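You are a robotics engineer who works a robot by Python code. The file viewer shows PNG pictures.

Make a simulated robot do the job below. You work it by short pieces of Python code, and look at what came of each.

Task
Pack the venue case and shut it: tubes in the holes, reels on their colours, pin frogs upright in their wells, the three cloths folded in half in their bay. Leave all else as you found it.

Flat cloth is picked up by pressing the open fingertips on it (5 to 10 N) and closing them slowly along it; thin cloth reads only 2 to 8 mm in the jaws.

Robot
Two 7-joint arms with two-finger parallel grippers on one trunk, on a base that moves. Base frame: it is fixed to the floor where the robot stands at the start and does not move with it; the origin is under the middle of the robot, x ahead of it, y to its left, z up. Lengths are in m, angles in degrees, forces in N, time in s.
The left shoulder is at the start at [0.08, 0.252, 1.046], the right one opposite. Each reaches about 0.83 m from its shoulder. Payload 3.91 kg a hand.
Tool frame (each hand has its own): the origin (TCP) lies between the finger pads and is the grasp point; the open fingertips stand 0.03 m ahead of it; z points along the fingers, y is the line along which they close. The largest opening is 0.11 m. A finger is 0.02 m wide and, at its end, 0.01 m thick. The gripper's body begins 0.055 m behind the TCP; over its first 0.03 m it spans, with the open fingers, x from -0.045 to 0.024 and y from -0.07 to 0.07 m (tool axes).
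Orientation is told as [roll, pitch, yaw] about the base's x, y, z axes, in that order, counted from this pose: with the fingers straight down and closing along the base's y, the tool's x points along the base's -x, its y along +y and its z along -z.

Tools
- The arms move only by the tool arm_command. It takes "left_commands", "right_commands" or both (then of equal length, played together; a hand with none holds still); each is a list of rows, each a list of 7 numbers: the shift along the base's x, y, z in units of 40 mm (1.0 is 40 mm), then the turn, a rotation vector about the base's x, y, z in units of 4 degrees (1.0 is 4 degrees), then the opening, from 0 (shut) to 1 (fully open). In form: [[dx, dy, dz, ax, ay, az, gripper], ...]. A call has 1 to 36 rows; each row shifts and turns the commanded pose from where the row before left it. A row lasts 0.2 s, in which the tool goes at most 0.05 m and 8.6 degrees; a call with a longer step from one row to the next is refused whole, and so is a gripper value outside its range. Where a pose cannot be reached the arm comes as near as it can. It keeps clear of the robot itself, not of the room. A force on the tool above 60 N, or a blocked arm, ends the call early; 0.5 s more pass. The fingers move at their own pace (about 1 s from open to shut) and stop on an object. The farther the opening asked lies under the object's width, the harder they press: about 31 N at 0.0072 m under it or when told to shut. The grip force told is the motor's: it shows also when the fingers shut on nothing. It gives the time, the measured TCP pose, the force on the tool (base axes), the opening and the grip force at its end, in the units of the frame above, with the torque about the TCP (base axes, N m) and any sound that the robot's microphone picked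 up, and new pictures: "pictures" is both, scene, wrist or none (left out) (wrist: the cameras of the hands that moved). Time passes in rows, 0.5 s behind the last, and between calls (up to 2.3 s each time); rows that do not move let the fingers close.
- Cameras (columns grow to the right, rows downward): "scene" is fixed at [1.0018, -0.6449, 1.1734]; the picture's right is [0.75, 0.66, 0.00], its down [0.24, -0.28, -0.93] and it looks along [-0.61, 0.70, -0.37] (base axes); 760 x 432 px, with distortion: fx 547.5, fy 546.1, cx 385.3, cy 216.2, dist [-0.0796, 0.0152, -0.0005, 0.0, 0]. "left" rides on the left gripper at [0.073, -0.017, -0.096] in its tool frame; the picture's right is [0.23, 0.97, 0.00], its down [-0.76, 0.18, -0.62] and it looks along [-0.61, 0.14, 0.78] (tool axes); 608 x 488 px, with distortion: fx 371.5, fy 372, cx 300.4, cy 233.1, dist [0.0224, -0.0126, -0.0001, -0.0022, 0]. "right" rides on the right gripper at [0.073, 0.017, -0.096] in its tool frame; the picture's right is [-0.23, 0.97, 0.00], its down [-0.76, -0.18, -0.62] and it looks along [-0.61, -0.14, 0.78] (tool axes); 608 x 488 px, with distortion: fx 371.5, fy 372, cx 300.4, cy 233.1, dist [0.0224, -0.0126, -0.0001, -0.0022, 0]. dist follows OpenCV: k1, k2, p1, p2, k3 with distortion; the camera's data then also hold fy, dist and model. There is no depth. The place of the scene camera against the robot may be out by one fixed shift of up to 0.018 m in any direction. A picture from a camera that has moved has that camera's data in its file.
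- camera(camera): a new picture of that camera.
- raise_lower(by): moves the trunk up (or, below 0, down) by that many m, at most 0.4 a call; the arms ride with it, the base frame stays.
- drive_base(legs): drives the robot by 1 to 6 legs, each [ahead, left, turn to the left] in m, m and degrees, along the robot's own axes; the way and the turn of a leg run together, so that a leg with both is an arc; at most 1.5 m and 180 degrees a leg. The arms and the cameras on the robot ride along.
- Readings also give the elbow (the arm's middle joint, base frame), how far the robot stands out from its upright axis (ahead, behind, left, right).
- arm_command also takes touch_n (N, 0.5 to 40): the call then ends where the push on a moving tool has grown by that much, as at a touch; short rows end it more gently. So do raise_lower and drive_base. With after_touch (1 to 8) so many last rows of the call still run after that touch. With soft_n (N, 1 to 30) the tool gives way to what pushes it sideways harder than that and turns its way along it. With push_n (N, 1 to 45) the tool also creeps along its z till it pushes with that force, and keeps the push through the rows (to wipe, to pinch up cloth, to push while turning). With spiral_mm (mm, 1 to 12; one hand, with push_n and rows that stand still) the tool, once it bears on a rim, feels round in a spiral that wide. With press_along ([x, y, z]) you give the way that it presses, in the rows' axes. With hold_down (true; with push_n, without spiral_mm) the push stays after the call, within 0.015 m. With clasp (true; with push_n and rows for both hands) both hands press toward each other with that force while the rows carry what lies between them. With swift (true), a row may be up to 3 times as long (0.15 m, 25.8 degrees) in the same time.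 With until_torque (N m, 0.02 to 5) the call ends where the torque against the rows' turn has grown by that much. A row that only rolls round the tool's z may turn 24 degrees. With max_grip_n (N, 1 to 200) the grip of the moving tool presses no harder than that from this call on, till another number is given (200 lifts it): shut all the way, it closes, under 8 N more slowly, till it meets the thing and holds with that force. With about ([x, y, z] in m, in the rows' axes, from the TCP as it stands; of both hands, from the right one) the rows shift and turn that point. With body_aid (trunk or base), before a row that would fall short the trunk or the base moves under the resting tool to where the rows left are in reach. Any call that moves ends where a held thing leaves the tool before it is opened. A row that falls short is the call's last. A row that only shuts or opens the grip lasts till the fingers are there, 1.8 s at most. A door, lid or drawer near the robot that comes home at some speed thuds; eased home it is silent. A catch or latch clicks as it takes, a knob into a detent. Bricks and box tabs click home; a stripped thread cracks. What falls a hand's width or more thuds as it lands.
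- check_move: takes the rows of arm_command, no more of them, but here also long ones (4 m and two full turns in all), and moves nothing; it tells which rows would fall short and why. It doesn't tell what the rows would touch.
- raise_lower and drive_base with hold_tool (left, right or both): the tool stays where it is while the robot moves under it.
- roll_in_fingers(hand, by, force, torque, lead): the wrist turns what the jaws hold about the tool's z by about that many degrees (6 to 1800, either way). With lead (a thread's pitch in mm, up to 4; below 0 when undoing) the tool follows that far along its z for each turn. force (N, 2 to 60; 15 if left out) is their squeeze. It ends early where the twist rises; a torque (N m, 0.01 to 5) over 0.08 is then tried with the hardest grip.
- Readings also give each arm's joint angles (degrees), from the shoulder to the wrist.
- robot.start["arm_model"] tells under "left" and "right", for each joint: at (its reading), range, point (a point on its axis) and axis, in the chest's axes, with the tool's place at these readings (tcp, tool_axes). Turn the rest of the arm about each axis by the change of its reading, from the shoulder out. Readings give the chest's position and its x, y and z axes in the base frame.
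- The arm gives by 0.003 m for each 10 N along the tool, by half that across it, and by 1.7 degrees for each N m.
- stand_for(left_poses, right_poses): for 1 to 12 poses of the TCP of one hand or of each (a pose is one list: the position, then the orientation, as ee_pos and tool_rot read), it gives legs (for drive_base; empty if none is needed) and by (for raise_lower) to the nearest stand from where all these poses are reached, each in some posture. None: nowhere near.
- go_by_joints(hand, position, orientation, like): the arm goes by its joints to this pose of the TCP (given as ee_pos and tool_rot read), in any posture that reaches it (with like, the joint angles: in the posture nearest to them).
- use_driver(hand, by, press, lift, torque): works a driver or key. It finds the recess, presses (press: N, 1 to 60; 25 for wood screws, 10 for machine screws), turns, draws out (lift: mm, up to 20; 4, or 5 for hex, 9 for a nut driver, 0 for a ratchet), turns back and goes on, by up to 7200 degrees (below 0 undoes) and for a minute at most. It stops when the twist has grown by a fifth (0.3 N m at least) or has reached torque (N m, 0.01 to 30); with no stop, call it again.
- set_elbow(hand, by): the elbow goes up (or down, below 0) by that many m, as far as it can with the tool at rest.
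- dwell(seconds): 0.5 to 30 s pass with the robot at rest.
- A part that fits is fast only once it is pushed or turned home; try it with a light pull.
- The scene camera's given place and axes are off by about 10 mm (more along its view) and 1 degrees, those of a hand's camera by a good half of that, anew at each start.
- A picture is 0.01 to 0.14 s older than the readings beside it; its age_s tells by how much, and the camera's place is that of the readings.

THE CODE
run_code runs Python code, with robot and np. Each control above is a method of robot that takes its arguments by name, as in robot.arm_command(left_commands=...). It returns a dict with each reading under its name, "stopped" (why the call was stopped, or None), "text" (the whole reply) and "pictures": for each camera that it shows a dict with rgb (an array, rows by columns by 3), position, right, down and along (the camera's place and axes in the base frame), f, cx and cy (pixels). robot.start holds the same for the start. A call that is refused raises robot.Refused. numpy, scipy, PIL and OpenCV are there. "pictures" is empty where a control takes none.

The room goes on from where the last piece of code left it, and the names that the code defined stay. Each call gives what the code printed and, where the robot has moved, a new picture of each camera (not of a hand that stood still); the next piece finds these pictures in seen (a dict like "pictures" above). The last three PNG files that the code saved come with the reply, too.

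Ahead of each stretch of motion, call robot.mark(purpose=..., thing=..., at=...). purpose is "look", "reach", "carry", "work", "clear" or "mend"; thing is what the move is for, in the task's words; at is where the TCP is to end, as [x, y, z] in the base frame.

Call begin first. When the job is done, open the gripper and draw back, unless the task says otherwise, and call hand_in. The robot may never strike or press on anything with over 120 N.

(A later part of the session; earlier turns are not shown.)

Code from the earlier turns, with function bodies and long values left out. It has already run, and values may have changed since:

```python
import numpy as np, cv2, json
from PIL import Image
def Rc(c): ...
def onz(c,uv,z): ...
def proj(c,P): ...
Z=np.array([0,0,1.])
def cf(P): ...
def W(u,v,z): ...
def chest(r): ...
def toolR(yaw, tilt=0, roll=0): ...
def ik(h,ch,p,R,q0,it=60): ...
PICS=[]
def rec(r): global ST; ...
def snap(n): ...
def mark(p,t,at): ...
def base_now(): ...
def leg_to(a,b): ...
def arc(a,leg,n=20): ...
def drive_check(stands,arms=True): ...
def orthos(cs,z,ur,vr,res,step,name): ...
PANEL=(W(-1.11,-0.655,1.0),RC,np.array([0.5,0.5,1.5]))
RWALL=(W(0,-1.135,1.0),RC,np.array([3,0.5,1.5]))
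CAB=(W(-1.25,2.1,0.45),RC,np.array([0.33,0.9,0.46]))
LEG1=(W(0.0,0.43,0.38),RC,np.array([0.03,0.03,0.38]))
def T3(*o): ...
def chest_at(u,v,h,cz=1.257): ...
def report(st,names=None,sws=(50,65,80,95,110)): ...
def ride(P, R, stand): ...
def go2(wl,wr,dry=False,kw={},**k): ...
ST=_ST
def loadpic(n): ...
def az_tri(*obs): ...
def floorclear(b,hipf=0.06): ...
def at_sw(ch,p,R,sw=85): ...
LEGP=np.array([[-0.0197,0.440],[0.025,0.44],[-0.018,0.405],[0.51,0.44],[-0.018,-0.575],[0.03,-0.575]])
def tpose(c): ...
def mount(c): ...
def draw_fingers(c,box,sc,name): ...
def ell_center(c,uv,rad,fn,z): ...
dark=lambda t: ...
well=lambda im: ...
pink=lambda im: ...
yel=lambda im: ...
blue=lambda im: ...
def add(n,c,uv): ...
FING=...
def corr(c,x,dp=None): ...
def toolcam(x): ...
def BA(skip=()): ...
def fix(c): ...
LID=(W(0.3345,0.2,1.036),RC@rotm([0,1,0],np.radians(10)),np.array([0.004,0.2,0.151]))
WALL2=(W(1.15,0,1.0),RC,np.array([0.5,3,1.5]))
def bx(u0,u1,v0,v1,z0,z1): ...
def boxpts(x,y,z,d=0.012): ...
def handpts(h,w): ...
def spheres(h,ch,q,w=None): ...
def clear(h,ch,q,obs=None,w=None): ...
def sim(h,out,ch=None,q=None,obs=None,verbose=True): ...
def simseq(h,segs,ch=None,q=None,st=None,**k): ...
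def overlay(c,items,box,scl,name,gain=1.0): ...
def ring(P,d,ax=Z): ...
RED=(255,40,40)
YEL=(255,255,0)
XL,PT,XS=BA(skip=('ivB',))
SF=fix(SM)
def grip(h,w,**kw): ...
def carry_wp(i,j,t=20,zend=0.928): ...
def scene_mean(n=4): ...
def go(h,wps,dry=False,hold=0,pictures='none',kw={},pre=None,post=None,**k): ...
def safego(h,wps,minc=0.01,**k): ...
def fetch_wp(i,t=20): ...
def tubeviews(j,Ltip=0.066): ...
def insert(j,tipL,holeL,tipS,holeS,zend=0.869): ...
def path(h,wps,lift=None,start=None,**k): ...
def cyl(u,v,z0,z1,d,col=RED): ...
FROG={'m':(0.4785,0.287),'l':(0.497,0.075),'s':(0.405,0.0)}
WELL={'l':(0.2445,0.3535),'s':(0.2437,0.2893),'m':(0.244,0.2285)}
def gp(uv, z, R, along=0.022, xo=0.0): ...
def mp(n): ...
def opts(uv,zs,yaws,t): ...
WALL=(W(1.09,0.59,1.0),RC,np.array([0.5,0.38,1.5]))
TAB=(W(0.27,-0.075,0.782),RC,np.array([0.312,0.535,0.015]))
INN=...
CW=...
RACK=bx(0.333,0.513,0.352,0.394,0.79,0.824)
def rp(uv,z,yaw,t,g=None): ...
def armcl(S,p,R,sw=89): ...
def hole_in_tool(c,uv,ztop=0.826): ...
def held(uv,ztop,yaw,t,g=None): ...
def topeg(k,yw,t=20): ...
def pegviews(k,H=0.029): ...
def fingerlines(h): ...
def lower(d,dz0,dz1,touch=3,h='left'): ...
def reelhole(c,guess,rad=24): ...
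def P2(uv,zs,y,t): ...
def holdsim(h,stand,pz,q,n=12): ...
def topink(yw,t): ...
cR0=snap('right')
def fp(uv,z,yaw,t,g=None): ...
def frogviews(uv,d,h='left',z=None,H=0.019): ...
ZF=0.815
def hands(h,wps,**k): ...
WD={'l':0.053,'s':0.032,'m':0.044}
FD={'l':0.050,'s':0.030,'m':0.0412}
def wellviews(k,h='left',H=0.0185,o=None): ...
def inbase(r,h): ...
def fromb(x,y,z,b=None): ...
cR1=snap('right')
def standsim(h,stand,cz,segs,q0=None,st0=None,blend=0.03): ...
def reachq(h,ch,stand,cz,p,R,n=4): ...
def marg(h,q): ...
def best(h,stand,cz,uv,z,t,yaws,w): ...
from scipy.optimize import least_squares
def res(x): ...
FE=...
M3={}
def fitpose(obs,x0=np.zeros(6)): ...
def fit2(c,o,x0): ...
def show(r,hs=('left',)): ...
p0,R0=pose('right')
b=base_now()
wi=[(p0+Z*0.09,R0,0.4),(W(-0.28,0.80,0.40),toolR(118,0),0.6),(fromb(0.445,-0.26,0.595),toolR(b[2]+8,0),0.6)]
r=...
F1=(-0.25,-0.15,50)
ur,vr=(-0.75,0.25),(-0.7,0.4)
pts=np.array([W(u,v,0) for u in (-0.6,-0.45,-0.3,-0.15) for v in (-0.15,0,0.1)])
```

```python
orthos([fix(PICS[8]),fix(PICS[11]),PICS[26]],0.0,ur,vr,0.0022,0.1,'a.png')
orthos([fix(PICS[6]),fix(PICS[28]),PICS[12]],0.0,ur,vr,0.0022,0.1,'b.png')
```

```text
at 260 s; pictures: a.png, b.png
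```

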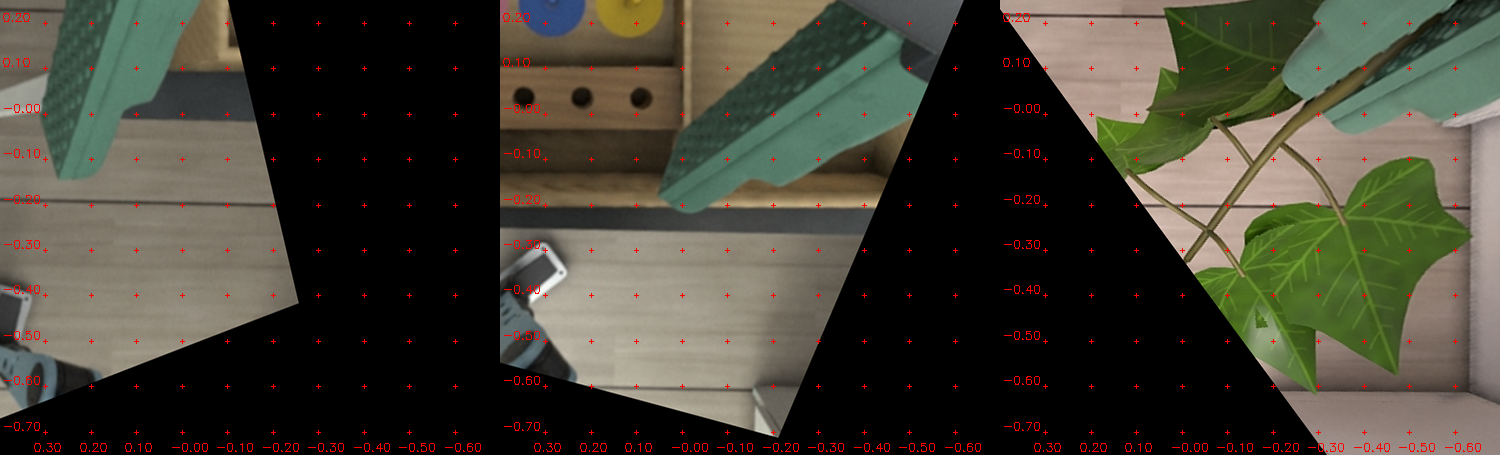

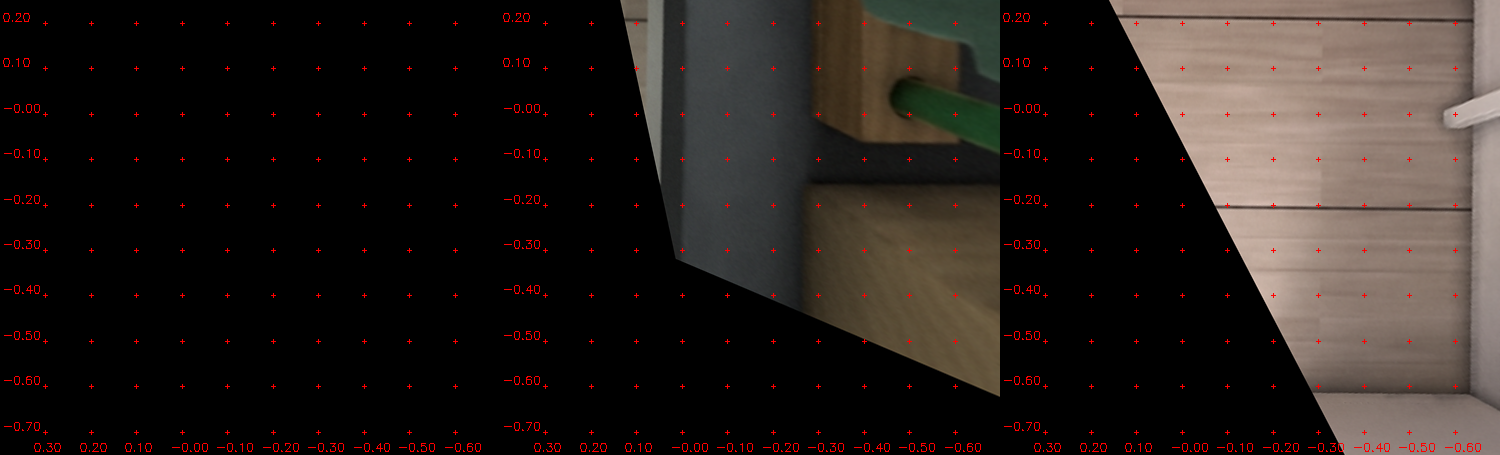

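```python
LEGP=np.vstack([LEGP,[(-0.60,-0.155),(-0.60,-0.25),(-0.60,-0.35)]]) if len(LEGP)==6 else LEGP
def fp(uv,z,yaw,t,g=None): R=toolR(yaw,t);return (gp(uv,z,R,0.03,0.004),R,g)
T=35
def frogsegs(T):
  return [[(W(0.25,-0.10,0.97),toolR(55,12),0.6),(W(0.40,-0.12,0.94),toolR(55,28),0.6),fp((0.492,0.05),0.86,55,T),fp((0.498,0.075),0.845,55,T)],[fp((0.498,0.075),0.809,55,T)],
      [fp((0.49,0.05),0.87,55,T),(W(0.42,-0.09,0.93),toolR(55,T)),(W(0.31,-0.12,0.965),toolR(55,T)),(W(0.19,0.0,0.97),toolR(58,T)),fp((0.22,0.33),0.925,62,T),fp(WELL['l'],0.84,62,T)],[fp(WELL['l'],0.818,62,T)],
      [fp((0.23,0.34),0.925,62,T),(W(0.19,0.0,0.97),toolR(62,T)),(W(0.31,-0.12,0.965),toolR(62,T)),fp((0.42,-0.05),0.88,70,T),fp((0.41,0.0),0.845,72,T,0.42)],[fp((0.41,0.0),0.809,72,T)],
      [fp((0.42,-0.04),0.88,70,T),(W(0.31,-0.12,0.965),toolR(60,T)),(W(0.19,0.0,0.97),toolR(45,T)),fp((0.22,0.27),0.925,25,T),fp(WELL['s'],0.84,20,T)],[fp(WELL['s'],0.818,20,T)]]
for F in ((-0.25,-0.18,52),(-0.255,-0.2,60)):
    print(F);drive_check([(-0.345,0.0,70),F])
    standsim('right',F,1.161,frogsegs(T),st0=(fromb(0.445,-0.26,0.983,F),toolR(F[2]+8,0)))
```

```text
(-0.25, -0.18, 52)
[ -0.36  -0.21 -21.4 ] ivy,leg,edge [0.535 0.298 0.115]  left [0.707 0.429 0.42  0.963 0.499 0.246] right [0.06  0.064 0.156 0.328 0.072 0.193]
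[ -0.112  -0.171 -18.   ] ivy,leg,edge [0.903 0.298 0.03 ]  left [0.465 0.203 0.243 0.721 0.257 0.209] right [0.019 0.064 0.156 0.277 0.071 0.202]
sim ok True lid,case,tab,wall,other [0.037 0.06  0.045 0.108 0.168 0.094] at [ 0  1 13 13 13  6] of 14 q [  82.   54.  -64.   76. -117.   53. -161.] sw 101
sim ok True lid,case,tab,wall,other [0.049 0.081 0.009 0.108 0.159 0.273] at [0 2 2 0 2 0] of 3 q [  80.   53.  -65.   73. -118.   48. -161.] sw 99
sim ok True lid,case,tab,wall,other [0.015 0.006 0.028 0.111 0.026 0.07 ] at [24 24  0  0 24  8] of 25 q [  90.    8.  -70.   54. -138.   61. -142.] sw 114
sim ok True lid,case,tab,wall,other [0.012 0.006 0.018 0.295 0.004 0.182] at [2 0 2 0 2 2] of 3 q [  89.    7.  -71.   51. -139.   58. -143.] sw 115
sim ok True lid,case,tab,wall,other [0.013 0.009 0.039 0.176 0.025 0.067] at [21  0  0 19  0 15] of 22 q [  71.   72.  -61.  101. -109.   47. -171.] sw 91
sim ok True lid,case,tab,wall,other [0.015 0.031 0.009 0.18  0.179 0.169] at [0 2 2 0 2 0] of 3 q [  68.   70.  -62.   98. -111.   43. -171.] sw 90
sim ok True lid,case,tab,wall,other [0.023 0.029 0.027 0.175 0.007 0.069] at [ 0 20  0  1 20  5] of 21 q [  88.    5.  -70.   61. -154.   88.  -98.] sw 117
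sim ok True lid,case,tab,wall,other [ 0.056  0.029  0.018  0.324 -0.006  0.181] at [0 2 2 2 2 2] of 3 q [  86.    5.  -71.   59. -155.   85.  -97.] sw 117
(-0.255, -0.2, 60)
[ -0.36  -0.21 -21.4 ] ivy,leg,edge [0.535 0.298 0.115]  left [0.707 0.429 0.42  0.963 0.499 0.246] right [0.06  0.064 0.156 0.328 0.072 0.193]
[ -0.143  -0.166 -10.   ] ivy,leg,edge [0.903 0.298 0.029]  left [0.534 0.263 0.285 0.791 0.304 0.156] right [0.02  0.07  0.156 0.275 0.071 0.202]
sim ok True lid,case,tab,wall,other [0.039 0.058 0.045 0.108 0.156 0.099] at [11  2 14 14  0  7] of 15 q [  81.   66.  -67.   80. -115.   49. -156.] sw 93
sim ok True lid,case,tab,wall,other [0.049 0.081 0.009 0.108 0.159 0.27 ] at [0 2 2 0 2 0] of 3 q [  78.   64.  -69.   77. -116.   44. -156.] sw 91
sim ok False lid,case,tab,wall,other [0.015 0.006 0.028 0.111 0.026 0.078] at [24 24  0  0 24  8] of 25 q [  90.   18.  -70.   61. -137.   62. -138.] sw 111
sim ok True lid,case,tab,wall,other [0.012 0.006 0.018 0.295 0.004 0.182] at [2 0 2 0 2 2] of 3 q [  88.   18.  -71.   58. -138.   60. -138.] sw 111
sim ok False lid,case,tab,wall,other [0.013 0.009 0.039 0.176 0.025 0.077] at [21  0  0 19  0 15] of 22 q [  69.   84.  -64.  104. -107.   39. -166.] sw 82
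sim ok True lid,case,tab,wall,other [0.015 0.031 0.009 0.18  0.179 0.175] at [0 2 2 0 2 0] of 3 q [  66.   81.  -66.  102. -110.   35. -165.] sw 80
sim ok False lid,case,tab,wall,other [0.023 0.029 0.027 0.175 0.007 0.08 ] at [ 0 20  0  1 20  5] of 21 q [  87.   15.  -69.   67. -153.   90.  -94.] sw 115
sim ok True lid,case,tab,wall,other [ 0.056  0.029  0.018  0.324 -0.006  0.181] at [0 2 2 2 2 2] of 3 q [  86.   15.  -70.   65. -154.   87.  -94.] sw 114
at 260 s; pictures: none, as the robot has not moved
```

```python
for F in ((-0.255,-0.23,50),(-0.255,-0.25,54)):
    print(F);drive_check([(-0.35,0.03,62),(-0.29,-0.17,54),F])
    standsim('right',F,1.161,frogsegs(T),st0=(fromb(0.445,-0.26,0.983,F),toolR(F[2]+8,0)))
```

```text
(-0.255, -0.23, 50)
[ -0.318  -0.224 -29.4  ] ivy,leg,edge [0.535 0.311 0.122]  left [0.651 0.38  0.371 0.903 0.451 0.308] right [0.059 0.064 0.156 0.329 0.071 0.193]
[-0.138 -0.157 -8.   ] ivy,leg,edge [0.873 0.296 0.068]  left [0.52  0.251 0.276 0.777 0.302 0.18 ] right [0.043 0.066 0.156 0.315 0.071 0.217]
[-0.026 -0.065 -4.   ] ivy,leg,edge [1.075 0.31  0.038]  left [0.454 0.194 0.238 0.711 0.233 0.18 ] right [0.055 0.064 0.156 0.284 0.166 0.23 ]
sim ok True lid,case,tab,wall,other [0.039 0.071 0.045 0.108 0.168 0.088] at [ 8  0 12 12 12  5] of 13 q [  86.   41.  -63.   61. -119.   54. -166.] sw 107
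sim ok True lid,case,tab,wall,other [0.049 0.081 0.009 0.108 0.159 0.223] at [0 2 2 0 2 0] of 3 q [  84.   39.  -64.   58. -119.   50. -167.] sw 107
sim ok False lid,case,tab,wall,other [0.019 0.011 0.028 0.111 0.019 0.065] at [24 24  0  0 24  8] of 25 q [  99.  -17.  -88.    5. -106.   44. -165.] sw -84
sim ok False lid,case,tab,wall,other [ 0.013  0.005  0.007  0.298 -0.004  0.181] at [2 2 2 2 2 2] of 3 q [  98.  -17. -112.    5.  -81.   42. -165.] sw -107
sim ok False lid,case,tab,wall,other [ 0.018  0.005  0.033  0.299 -0.005  0.131] at [0 1 0 0 7 2] of 22 q [ 163.  -23.  -99.    2. -100.  107. -172.] sw -126
sim ok False lid,case,tab,wall,other [0.072 0.221 0.301 0.315 0.257 0.223] at [0 0 0 0 0 0] of 3 q [ 170.  -23.  -71.    2.  -73.  115. -172.] sw -103
sim ok False lid,case,tab,wall,other [ 0.053  0.025  0.01   0.299 -0.009  0.17 ] at [20 20 19 11 19 19] of 21 q [  99.  -23. -106.    2. -112.   60. -114.] sw -100
sim ok False lid,case,tab,wall,other [ 0.053  0.024  0.018  0.319 -0.006  0.182] at [0 0 2 0 2 2] of 3 q [  99.  -19. -107.   11. -115.   61. -106.] sw 33
(-0.255, -0.25, 54)
[ -0.318  -0.224 -29.4  ] ivy,leg,edge [0.535 0.311 0.122]  left [0.651 0.38  0.371 0.903 0.451 0.308] right [0.059 0.064 0.156 0.329 0.071 0.193]
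[-0.138 -0.157 -8.   ] ivy,leg,edge [0.873 0.296 0.068]  left [0.52  0.251 0.276 0.777 0.302 0.18 ] right [0.043 0.066 0.156 0.315 0.071 0.217]
[-0.044 -0.075  0.   ] ivy,leg,edge [1.075 0.31  0.033]  left [0.486 0.221 0.255 0.742 0.255 0.155] right [0.058 0.064 0.156 0.28  0.166 0.235]
sim ok True lid,case,tab,wall,other [0.039 0.067 0.045 0.108 0.168 0.087] at [ 9  0 12 12 12  5] of 13 q [  86.   45.  -63.   63. -119.   54. -163.] sw 105
sim ok True lid,case,tab,wall,other [0.049 0.081 0.009 0.108 0.159 0.219] at [0 2 2 0 2 0] of 3 q [  83.   43.  -64.   59. -119.   49. -165.] sw 105
sim ok False lid,case,tab,wall,other [0.019 0.012 0.028 0.111 0.018 0.066] at [24 24  0  0 24  8] of 25 q [ 100.  -15.  -89.    3. -104.   44. -165.] sw -85
sim ok False lid,case,tab,wall,other [ 0.013  0.004  0.005  0.298 -0.005  0.181] at [2 2 2 2 2 2] of 3 q [  98.  -14. -110.    3.  -82.   42. -165.] sw -106
sim ok False lid,case,tab,wall,other [ 0.018  0.005  0.032  0.299 -0.01   0.1  ] at [0 1 0 0 1 1] of 22 q [ 168.  -23.  -94.    2.  -95.  113. -172.] sw -125
sim ok False lid,case,tab,wall,other [0.117 0.183 0.275 0.329 0.191 0.219] at [0 1 1 0 1 0] of 3 q [ 165.  -23.  -62.    2.  -64.  111. -172.] sw -91
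sim ok False lid,case,tab,wall,other [ 0.054  0.03   0.015  0.325 -0.012  0.151] at [20 20 19 20 19 19] of 21 q [ 100.  -21. -106.    2. -112.   62. -111.] sw -102
sim ok False lid,case,tab,wall,other [ 0.056  0.029  0.018  0.324 -0.007  0.183] at [0 0 2 0 2 2] of 3 q [ 100.  -15. -108.   14. -114.   62. -103.] sw 76
at 260 s; pictures: none, as the robot has not moved
```

```python
def ridesim(h,stands,q):
    a=base_now();cz=ST['chest position'][2];out=[]
    for b in stands:
        A=arc(a,leg_to(a,b));out.append(np.min([clear(h,chest_at(*x,cz),q) for x in A],axis=0).round(3));a=np.array(b,float)
    print(q.round(),*out)
F1=(-0.25,-0.16,50);b=base_now()
for pk in ((0.36,-0.36,0.985,0),(0.33,-0.42,0.985,0),(0.37,-0.28,0.985,0),(0.30,-0.45,0.985,0)):
    q,ok=ik('right',chest(ST),fromb(*pk[:3]),toolR(b[2]+pk[3],0),np.array(ST['right_joint angles']));print(pk,ok,cf(fromb(*pk[:3],F1)))
    ridesim('right',[(-0.35,0.03,62),F1],q)
    ridesim('right',[(-0.36,0.03,75),(-0.305,-0.15,66),F1],q)
```

```text
(0.36, -0.36, 0.985, 0) True [ 0.2572 -0.1156  0.985 ]
[  89.   81.  -57.  131.  -89.   98. -131.] [0.07  0.081 0.173 0.334 0.088 0.21 ] [0.054 0.081 0.173 0.309 0.101 0.138]
[  89.   81.  -57.  131.  -89.   98. -131.] [0.058 0.081 0.173 0.332 0.088 0.21 ] [0.054 0.081 0.173 0.318 0.088 0.243] [0.069 0.081 0.173 0.307 0.188 0.138]
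(0.33, -0.42, 0.985, 0) True [ 0.2839 -0.1772  0.985 ]
[  85.   95.  -57.  131.  -86.   91. -143.] [0.083 0.08  0.172 0.348 0.087 0.211] [0.041 0.08  0.172 0.299 0.133 0.075]
[  85.   95.  -57.  131.  -86.   91. -143.] [0.078 0.08  0.172 0.345 0.087 0.209] [0.052 0.08  0.172 0.333 0.092 0.23 ] [0.06  0.083 0.172 0.299 0.229 0.075]
(0.37, -0.28, 0.985, 0) True [ 0.2023 -0.0565  0.985 ]
[  92.   66.  -59.  133.  -90.  103. -115.] [0.058 0.082 0.174 0.327 0.089 0.211] [0.063 0.082 0.174 0.293 0.089 0.22 ]
[  92.   66.  -59.  133.  -90.  103. -115.] [0.064 0.082 0.174 0.329 0.1   0.211] [0.04  0.082 0.174 0.316 0.089 0.227] [0.097 0.082 0.174 0.293 0.155 0.22 ]
(0.3, -0.45, 0.985, 0) True [ 0.2876 -0.2194  0.985 ]
[  84.  105.  -59.  133.  -84.   85. -150.] [0.071 0.078 0.17  0.345 0.086 0.21 ] [0.047 0.078 0.17  0.296 0.152 0.041]
[  84.  105.  -59.  133.  -84.   85. -150.] [0.098 0.078 0.17  0.361 0.085 0.209] [0.045 0.078 0.17  0.347 0.101 0.188] [0.072 0.097 0.17  0.296 0.263 0.041]
at 260 s; pictures: none, as the robot has not moved
```

```python
mark('reach','large pin frog',fromb(0.36,-0.35,0.985,F1))
r=safego('right',[(fromb(0.36,-0.35,0.985),toolR(b[2],0),0.6)])
legs=drive_check([(-0.35,0.03,62),F1])
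r=rec(robot.drive_base(legs=[[float(x) for x in l] for l in legs]));show(r,('right',))
cR2=snap('right');cL2=snap('left');cS2=scene_mean(6)
```

```text
sim ok True lid,case,tab,wall,other [0.248 0.223 0.283 0.457 0.245 0.318] at [4 4 2 4 4 2] of 5 q [  90.   79.  -58.  132.  -89.   98. -128.] sw 97
5 rows every row is in reach
stopped None t 261.0
right case [-0.1523  0.7541  0.986 ] rot [0.0, 0.0, 99.7] F [-0.6, 0.1, -0.1] T [-0.01, -0.1, 0.0] w 0.066 g 0.2 mean None
   q [92.5, 79.9, -61.2, 132.2, -88.4, 97.5, -128.1] elbow [0.0731 0.5477 1.1351]
base [-0.4931  0.3867 91.4   ] chest z 1.1626 out [0.46, 0.28, 0.58, 0.65]
  + stops so far: 3
[ -0.318  -0.224 -29.4  ] ivy,leg,edge [0.535 0.311 0.122]  left [0.652 0.381 0.372 0.903 0.451 0.308] right [0.064 0.067 0.159 0.329 0.074 0.196]
[ -0.102  -0.189 -12.   ] ivy,leg,edge [0.873 0.31  0.033]  left [0.45  0.191 0.237 0.706 0.251 0.232] right [0.052 0.067 0.159 0.3   0.08  0.161]
stopped None t 265.8
right case [ 0.2473 -0.1101  0.9863] rot [0.0, 0.0, 58.2] F [0.2, 0.1, -0.1] T [-0.03, 0.01, 0.01] w 0.066 g 0.0 mean None
   q [92.6, 79.8, -61.2, 132.1, -88.4, 97.6, -128.1] elbow [ 0.2792 -0.4135  1.1351]
base [-0.2565 -0.1585 50.2   ] chest z 1.1629 out [0.46, 0.28, 0.58, 0.65]
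  + stops so far: 3
at 266 s; pictures: scene, right, left
```

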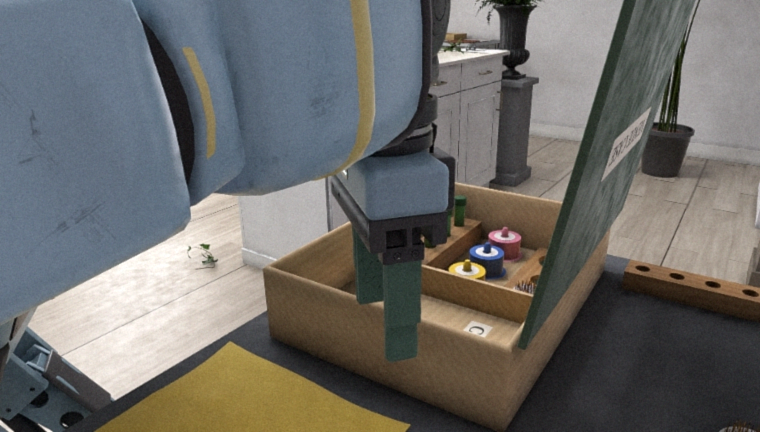

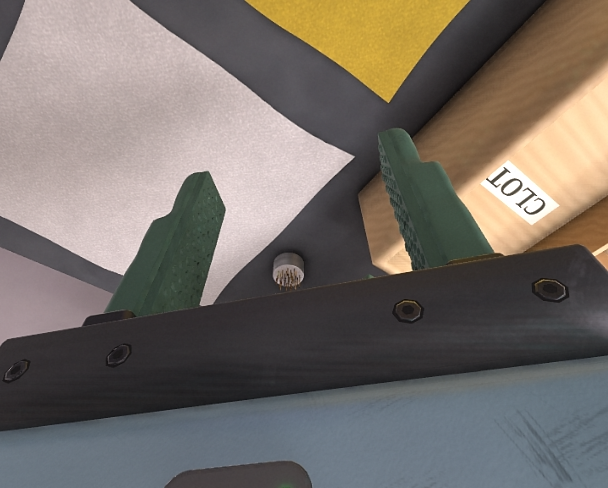

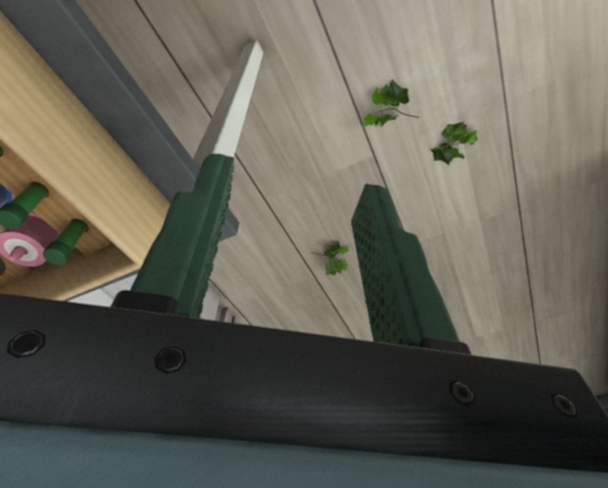

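```python
PC=np.array(SF['position']);print(cf(PC))
ims=[]
for i,c in enumerate(PICS):
    if c['name']=='scene':continue
    d=(PC-np.array(c['position']))@np.array(c['along']);uv=proj(c,PC)[0]
    if d>0.1 and 0<uv[0]<608 and 0<uv[1]<330:
        print(i,c['name'],c['st']['time_s'],uv.round(),d.round(2));im=c['rgb'].copy();cv2.circle(im,tuple(uv.astype(int)),12,(255,0,0),1);ims.append(im)
if ims: Image.fromarray(np.hstack(ims[:3])).save('a.png')
print(XL,XS)
```

```text
[ 0.4263 -0.3811  1.164 ]
49 left 182.8 [251. 186.] 0.19
[ 0.0019 -0.0044 -0.0048 -0.0106 -0.0023  0.0062] [-0.0032  0.0186 -0.0094  0.0008  0.0067  0.0056]
at 266 s; pictures: a.png
```

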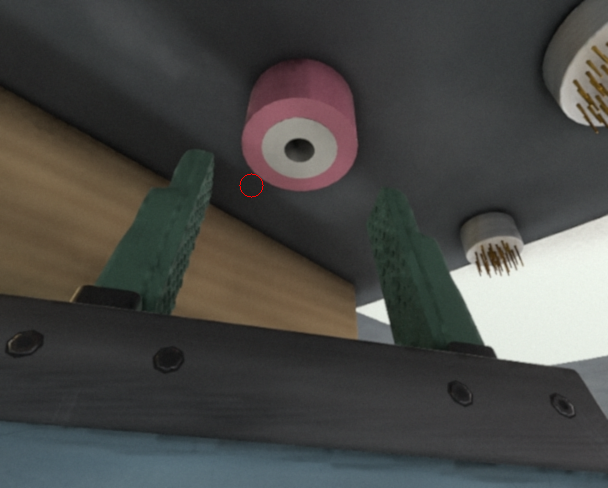

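```python
print(FING)
overlay(cR2,fingerlines('right'),(160,150,250,240),10,'a.png',1.2)
overlay(cR2,fingerlines('right'),(360,110,450,200),10,'b.png',1.2)
overlay(cS2,fingerlines('right'),(335,230,445,375),7,'c.png',1.4)
```

```text
[(0.11, 1, -1, (150.5, 141.2)), (0.11, -1, -1, (153.8, 184.5)), (0.11, 1, 1, (434.8, 197.5)), (0.11, -1, 1, (414.8, 233.5)), (0.036, 1, -1, (252, 160.8)), (0.036, 1, 1, (347.8, 181.3)), (0.036, -1, 1, (333.5, 218.3)), (0.049, 1, -1, (235, 157.5)), (0.049, 1, 1, (361, 183)), (0.049, -1, 1, (347.5, 220.5))]
at 266 s; pictures: a.png, b.png, c.png
```

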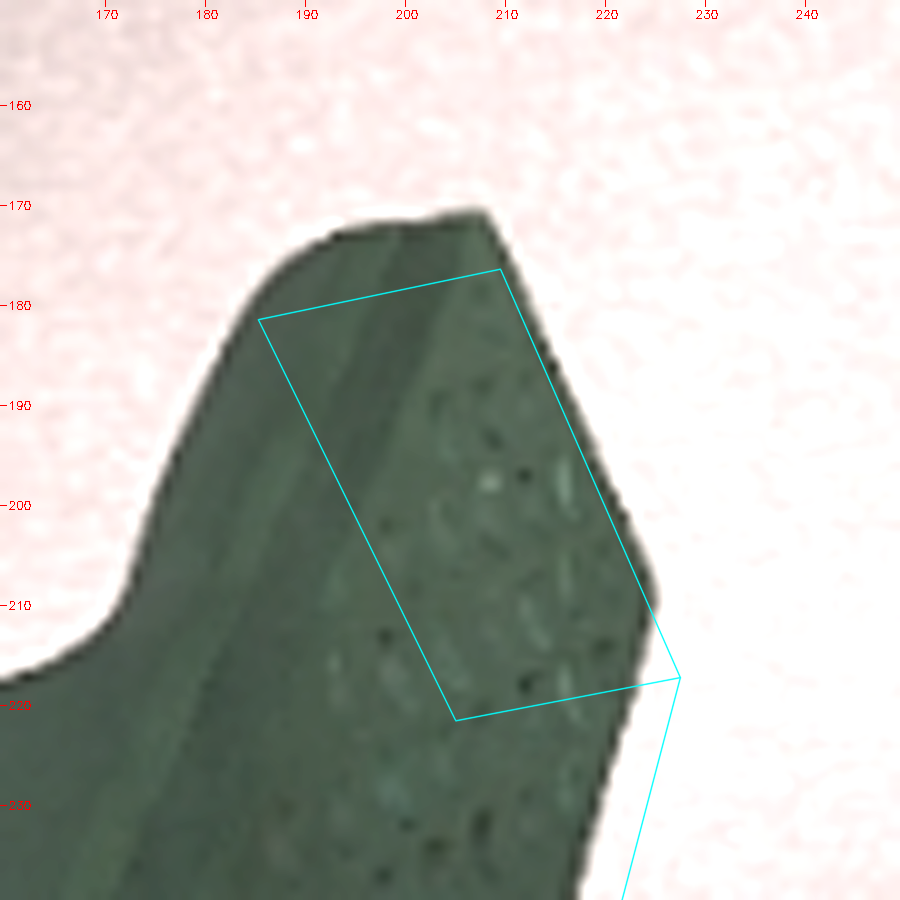

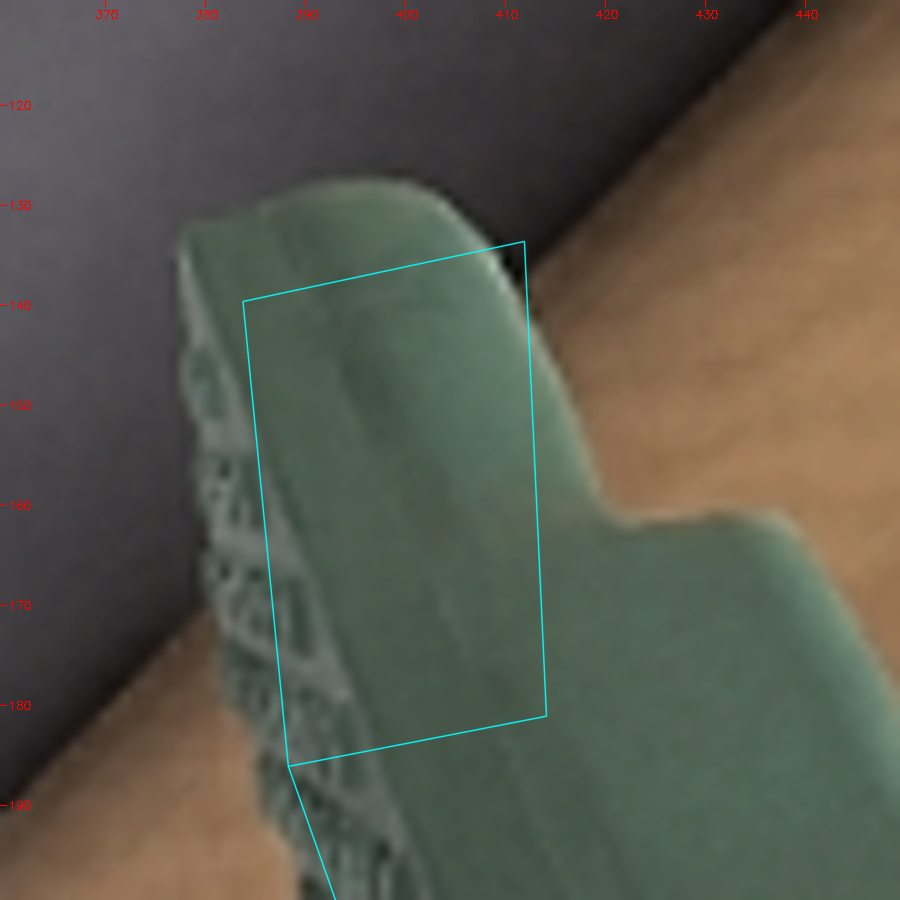

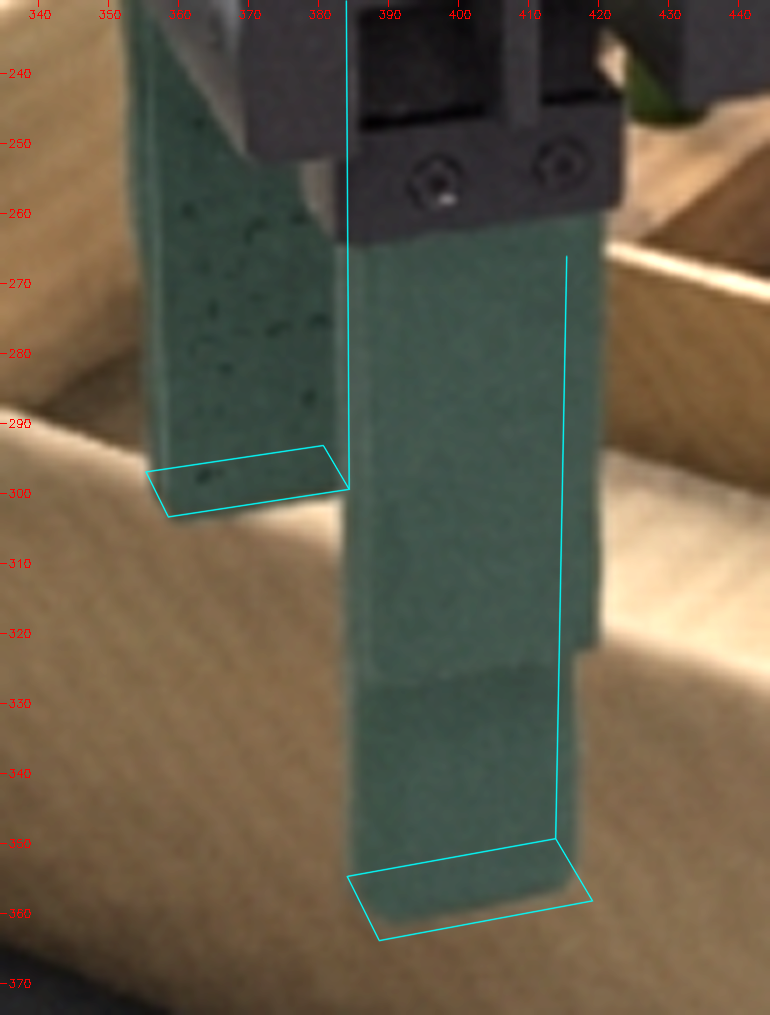

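```python
FINGR=[(0.066,1,-1,(208.3,170.3)),(0.066,-1,-1,(225.5,209)),(0.066,1,1,(377.3,132.5)),(0.0493,1,-1,(228.5,166.5)),(0.0493,-1,-1,(244.5,205.5)),(0.0493,1,1,(356,137)),
(0.0333,1,-1,(247,162)),(0.0333,-1,-1,(261.5,200.5)),(0.0333,1,1,(334.5,142))]
print(PICS[21]['st']['right_grip_width'],PICS[19]['st']['right_grip_width'])
pR,RR=tpose(cR2);MRp=RR.T@(np.array(cR2['position'])-pR);MRR=RR.T@Rc(cR2)
tcR=lambda x:corr(dict(cR2,position=MRp,right=MRR[:,0],down=MRR[:,1],along=MRR[:,2]),x)
def ecen(c,P,d):
    e=cv2.fitEllipse((proj(c,ring(P,d))*16).astype(np.float32));return np.array(e[0])/16
KN=[(W(*WELL['s'],0.811),0.032,(511.6,188.4)),(W(*WELL['l'],0.811),0.053,(575.5,140.6)),(W(0.243,0.227,0.811),0.044,(461.6,225.3)),(W(0.159,0.2225,0.8337),0.0495,(410.3,198.7)),(W(0.159,0.2888,0.8337),0.0495,(468.7,148.3)),(W(0.159,0.3555,0.8337),0.0495,(541.5,87.7))]
IV=[k for k in FE if sum(i!='n' for i in FE[k])>1]
def f(x):
    res=[x[:3]/0.004,x[3:6]/0.009];dp=x[6:30].reshape(4,6);res+=[(dp[:,:3]/0.002).ravel(),(dp[:,3:]/0.0025).ravel()]
    tc=tcR(x)
    for w,sx,sy,uv in FINGR: res.append((proj(tc,[sx*0.0095,sy*w/2,0.03])[0]-uv)/1.0)
    c=corr(cR1,x,dp[0])
    for P,d,uv in KN:
        r_=proj(c,ring(P,d));res.append(((r_.max(0)+r_.min(0))/2-uv)/0.7)
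    cs={i:corr(PICS[i],x,dp[j+1]) for j,i in enumerate((19,21,22))};P=x[30:].reshape(-1,3)
    for j,k in enumerate(IV):
        for i,uv in FE[k].items():
            if i!='n':res.append((proj(cs[i],P[j])[0]-uv)/1.5)
    return np.concatenate(res)
z=least_squares(f,np.r_[np.zeros(30),np.array([M3[k] for k in IV]).ravel()],loss='soft_l1',x_scale=0.001)
sd=np.sqrt(np.diag(np.linalg.inv(z.jac.T@z.jac)));print(z.x[:3],np.degrees(z.x[3:6]),sd[:3],np.degrees(sd[3:6]),z.cost,z.x[6:12]);print(z.fun[30:60].round(1))
XR=z.x[:6].copy()
c=fix(cR2)
it=[(ring(W(0.41,0,0.815),0.030),RED),(ring(W(0.41,0,0.7965),0.030),YEL),(np.array([W(0.002,0.002,0.889),W(0.304,0.002,0.889),W(0.304,0.002,0.796),W(0.002,0.002,0.796)]),RED)]
overlay(c,it,(240,130,440,310),5,'a.png',1.2)
```

```text
0.11 0.11
[ 0.0012  0.0036 -0.0004] [0.1936 0.029  0.3566] [0.0008 0.0008 0.0008] [0.3122 0.2778 0.2244] 10.135835571321945 [-0.0016 -0.0002 -0.001   0.0005  0.0008  0.    ]
[-0.4 -0.3 -0.2  0.3  0.8 -0.  -0.2 -0.9 -0.2 -0.  -0.7  0.5  1.1 -0.8  1.2  1.2 -0.6  0.3  0.9 -0.9  0.9  0.6 -2.  -0.2  0.1 -0.4  0.   0.8 -0.9
 -0.2]
at 266 s; pictures: a.png
```

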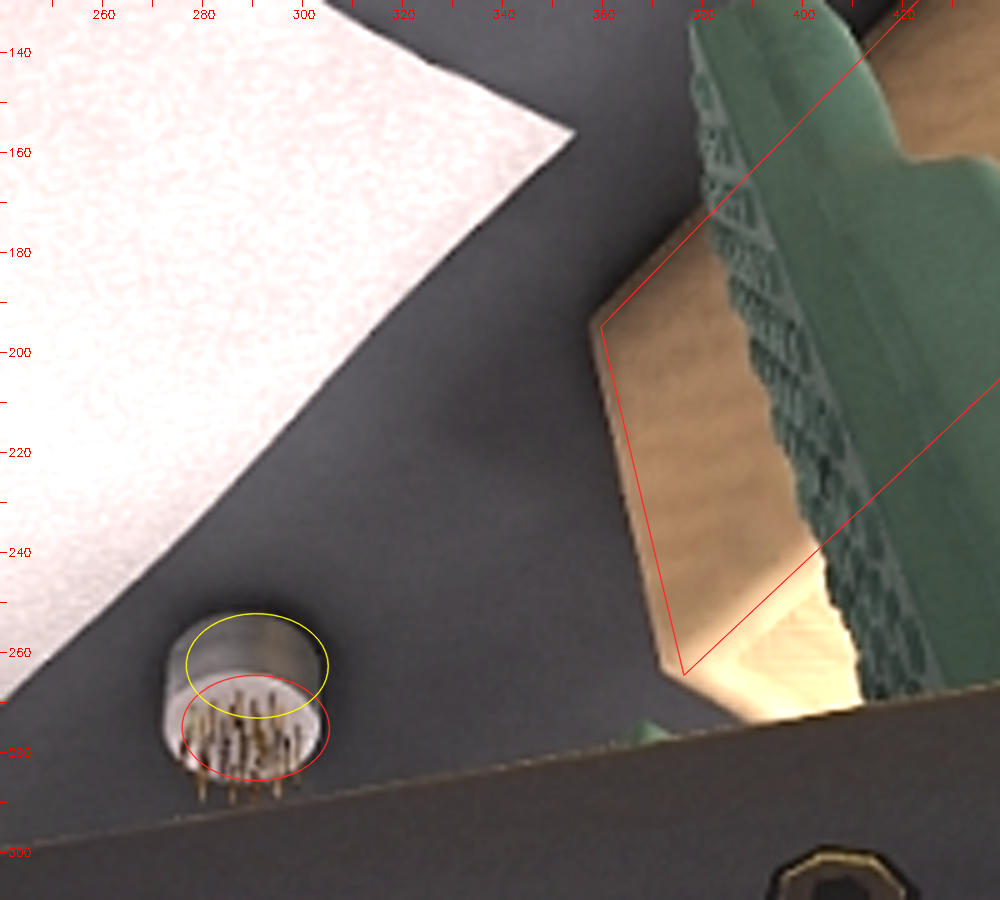

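```python
FROG['s']=(0.412,-0.002);FD['s']=0.0315;WD['s']=0.034
RC=INN[0][1]
def box(u0,u1,v0,v1,z0,z1): return (W((u0+u1)/2,(v0+v1)/2,(z0+z1)/2),RC,np.array([u1-u0,v1-v0,z1-z0])/2)
INN2=[INN[0],INN[1],INN[2],box(0.135,0.185,0.197,0.381,0.80,0.834),box(0.155,0.165,0.217,0.361,0.80,0.847),box(0.226,0.26,0.21,0.245,0.80,0.838)]
CAMB=(PC,RC,np.array([0.02,0.02,0.02]))
OBS=(LID,CW,[TAB,RACK],[WALL,WALL2],INN2,[PANEL,RWALL,CAB,LEG1],CAMB)
ch=chest(ST);b=base_now()
for T in (22,28,35):
  for nm,uv,z_,w_,ys in (('pick',FROG['s'],0.809,0.046,(60,66,72,78)),('place',WELL['s'],0.818,0.039,(25,35,45,55))):
    for y in ys:
        p,R,_=fp(uv,z_,y,T);q,ok=reachq('right',ch,b,1.163,p,R);print(T,nm,y,ok,np.round(clear('right',ch,q,None,w_),3),q.round())
```

```text
22 pick 60 True [0.008 0.025 0.01  0.179 0.167 0.217 0.059] [  89.   69.  -81.   98. -111.   56. -156.]
22 pick 66 True [0.011 0.029 0.01  0.175 0.172 0.215 0.058] [  89.   69.  -81.   97. -107.   55. -165.]
22 pick 72 False [0.014 0.033 0.009 0.172 0.177 0.215 0.055] [  90.   69.  -82.   95. -103.   54. -172.]
22 pick 78 False [0.021 0.036 0.008 0.169 0.179 0.218 0.049] [  95.   69.  -88.   94.  -98.   52. -172.]
22 place 25 True [0.038 0.027 0.019 0.32  0.005 0.2   0.311] [ 100.   11.  -89.   63. -124.   78.  -99.]
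22 place 35 True [0.027 0.023 0.019 0.31  0.006 0.201 0.301] [ 100.   14.  -88.   66. -124.   75. -108.]
22 place 45 True [0.017 0.019 0.019 0.3   0.008 0.205 0.29 ] [  99.   16.  -87.   68. -123.   72. -118.]
22 place 55 True [0.009 0.013 0.019 0.291 0.012 0.212 0.28 ] [  99.   18.  -86.   70. -122.   69. -129.]
28 pick 60 True [0.008 0.025 0.009 0.184 0.172 0.2   0.059] [  87.   71.  -82.  102. -116.   49. -152.]
28 pick 66 True [0.013 0.029 0.009 0.179 0.178 0.199 0.058] [  87.   72.  -81.  100. -111.   47. -162.]
28 pick 72 False [0.018 0.033 0.009 0.175 0.181 0.198 0.056] [  87.   72.  -81.   98. -105.   46. -172.]
28 pick 78 False [0.024 0.037 0.006 0.171 0.18  0.201 0.048] [  93.   72.  -89.   96.  -98.   44. -172.]
28 place 25 True [0.046 0.027 0.018 0.322 0.004 0.193 0.308] [ 100.   12.  -90.   67. -131.   78.  -93.]
28 place 35 True [0.034 0.024 0.018 0.317 0.004 0.196 0.295] [  99.   15.  -89.   71. -131.   75. -102.]
28 place 45 True [0.023 0.021 0.018 0.306 0.006 0.201 0.28 ] [  98.   18.  -88.   74. -131.   71. -112.]
28 place 55 True [0.014 0.014 0.018 0.296 0.009 0.21  0.266] [  97.   21.  -87.   76. -129.   67. -123.]
35 pick 60 True [0.011 0.025 0.009 0.189 0.179 0.184 0.063] [  85.   74.  -83.  105. -124.   40. -146.]
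35 pick 66 True [0.016 0.029 0.009 0.183 0.181 0.182 0.062] [  85.   75.  -82.  103. -116.   37. -158.]
35 pick 72 True [0.022 0.033 0.009 0.178 0.182 0.181 0.06 ] [  85.   75.  -82.  101. -108.   36. -171.]
35 pick 78 False [0.029 0.04  0.005 0.173 0.181 0.185 0.052] [  92.   75.  -90.   98.  -97.   34. -172.]
35 place 25 True [ 0.055  0.028  0.018  0.323 -0.003  0.185  0.307] [  99.   12.  -92.   72. -139.   79.  -87.]
35 place 35 True [0.043 0.025 0.018 0.32  0.002 0.189 0.29 ] [  98.   16.  -91.   76. -140.   75.  -96.]
35 place 45 True [0.031 0.022 0.018 0.314 0.003 0.196 0.271] [  97.   20.  -90.   80. -140.   69. -105.]
35 place 55 True [0.019 0.015 0.018 0.302 0.006 0.206 0.254] [  96.   23.  -88.   82. -138.   64. -116.]
at 266 s; pictures: none, as the robot has not moved
```

```python
T=28
wp=[(W(0.38,-0.115,0.945),toolR(58,18),0.5),fp((0.414,-0.025),0.862,65,T,0.45),fp((0.413,-0.005),0.842,66,T,0.45)]
mark('reach','small pin frog',wp[-1][0]);r=safego('right',wp,blend=0.025,minc=0.008)
cF1=frogviews(FROG['s'],FD['s'],h='right',H=0.0185)
```

```text
sim ok True lid,case,tab,wall,other [0.011 0.041 0.042 0.178 0.182 0.12  0.046] at [8 8 8 7 8 3 4] of 9 q [  81.   73.  -69.  103. -109.   53. -164.] sw 89
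9 rows every row is in reach
stopped None t 268.0
right case [ 0.4082 -0.0149  0.8703] rot [0.0, -28.0, 74.4] F [-0.1, 0.3, -0.2] T [-0.04, -0.02, -0.02] w 0.049 g 0.1 mean None
   q [80.6, 73.1, -68.6, 102.6, -109.6, 53.6, -163.9] elbow [ 0.2852 -0.3871  1.0939]
base [-0.2565 -0.1587 50.2   ] chest z 1.1634 out [0.56, 0.28, 0.58, 0.63]
  + stops so far: 3
at 268 s; pictures: scene, right, l0.png, s1.png
```

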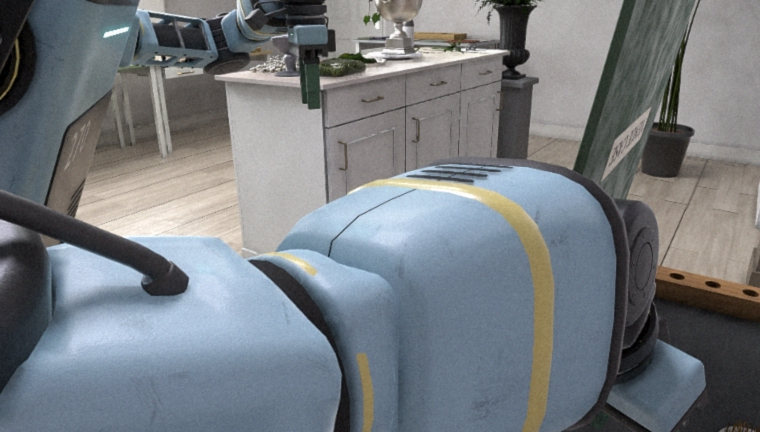

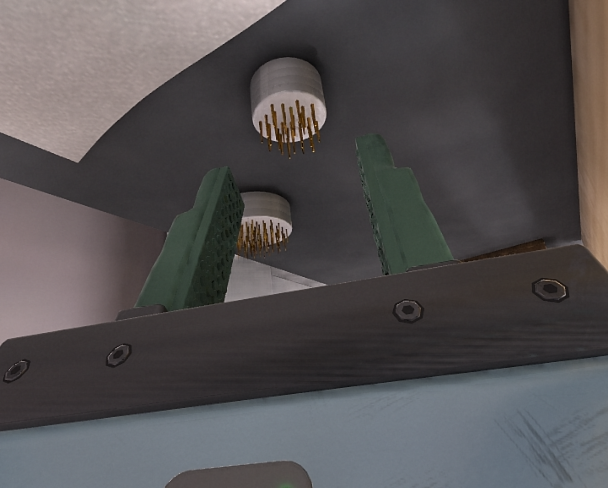

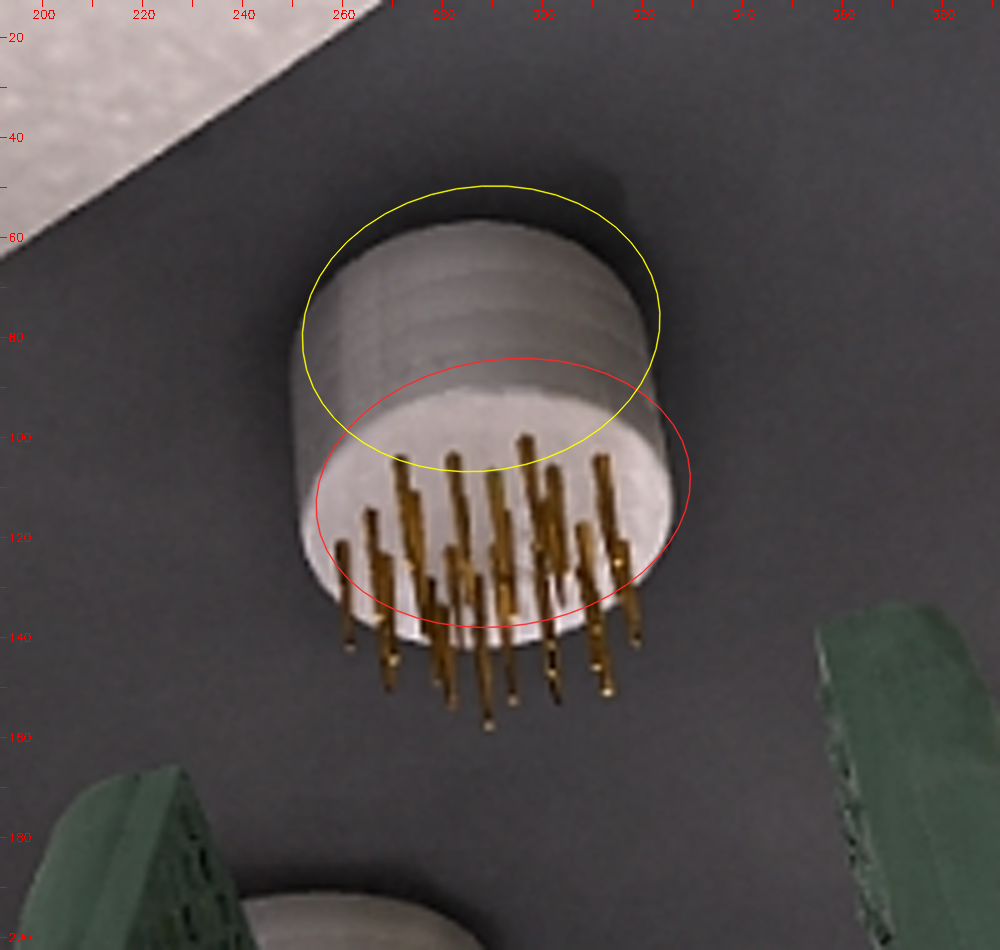

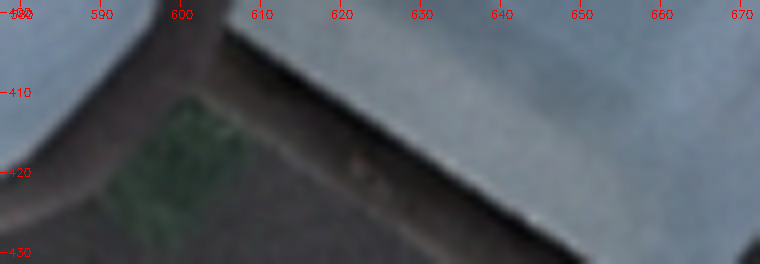

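```python
def cfit(c,uv,z,d,guess):
    # centre of a level ring of diameter d at height z whose picture's middle is uv
    g=np.array(guess,float)
    for _ in range(4):
        r_=proj(c,ring(W(*g,z),d));m=(r_.max(0)+r_.min(0))/2;pc=proj(c,W(*g,z))[0]
        g=cf(onz(c,pc+np.array(uv)-m,z))[:2]
    return g,(r_.max(0)-r_.min(0)).round(1)
for z_ in (0.812,0.814,0.816,0.818):
    print(z_,cfit(cF1,(288.8,115.8),z_,0.0315,FROG['s']),cfit(fix(cR2),(287.8,274.5),z_,0.0315,FROG['s']))
```

```text
0.812 (array([0.4165, 0.002 ]), array([71.8, 50.8])) (array([ 0.4135, -0.0012]), array([30.6, 22. ]))
0.814 (array([0.4153, 0.0002]), array([73.1, 51.7])) (array([ 0.4118, -0.0023]), array([30.9, 22.1]))
0.816 (array([ 0.4141, -0.0017]), array([74.5, 52.6])) (array([ 0.4102, -0.0034]), array([31.1, 22.3]))
0.818 (array([ 0.4129, -0.0036]), array([75.8, 53.6])) (array([ 0.4085, -0.0045]), array([31.3, 22.4]))
at 268 s; pictures: none, as the robot has not moved
```

```python
FROG['s']=(0.4146,-0.001)
w=fp(FROG['s'],0.8083,66,T,0.41);mark('reach','small pin frog',w[0])
r=go('right',[w],vmax=0.02,post=0.025)
def frogview1(uv,d,h='right',z=None,H=0.0185):
    z=z or ZF;c=fix(snap(h));it=[(ring(W(*uv,z),d),RED),(ring(W(*uv,z-H),d),YEL)]
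    a=proj(c,W(*uv,z))[0].astype(int);overlay(c,it,(max(0,a[0]-100),max(0,a[1]-100),a[0]+100,a[1]+90),5,'l0.png',1.2);return c
cF2=frogview1(FROG['s'],FD['s'])
```

```text
stopped None t 269.8
right case [ 0.4105 -0.0107  0.8369] rot [0.0, -28.0, 74.4] F [0.0, 0.3, 0.1] T [-0.06, -0.01, -0.02] w 0.0307 g 24.6 mean None
   q [77.9, 70.6, -69.7, 99.2, -111.7, 50.0, -164.1] elbow [ 0.2856 -0.3783  1.08  ]
base [-0.2565 -0.1587 50.2   ] chest z 1.1634 out [0.57, 0.28, 0.58, 0.63]
  + stops so far: 3
at 270 s; pictures: scene, right, l0.png
```

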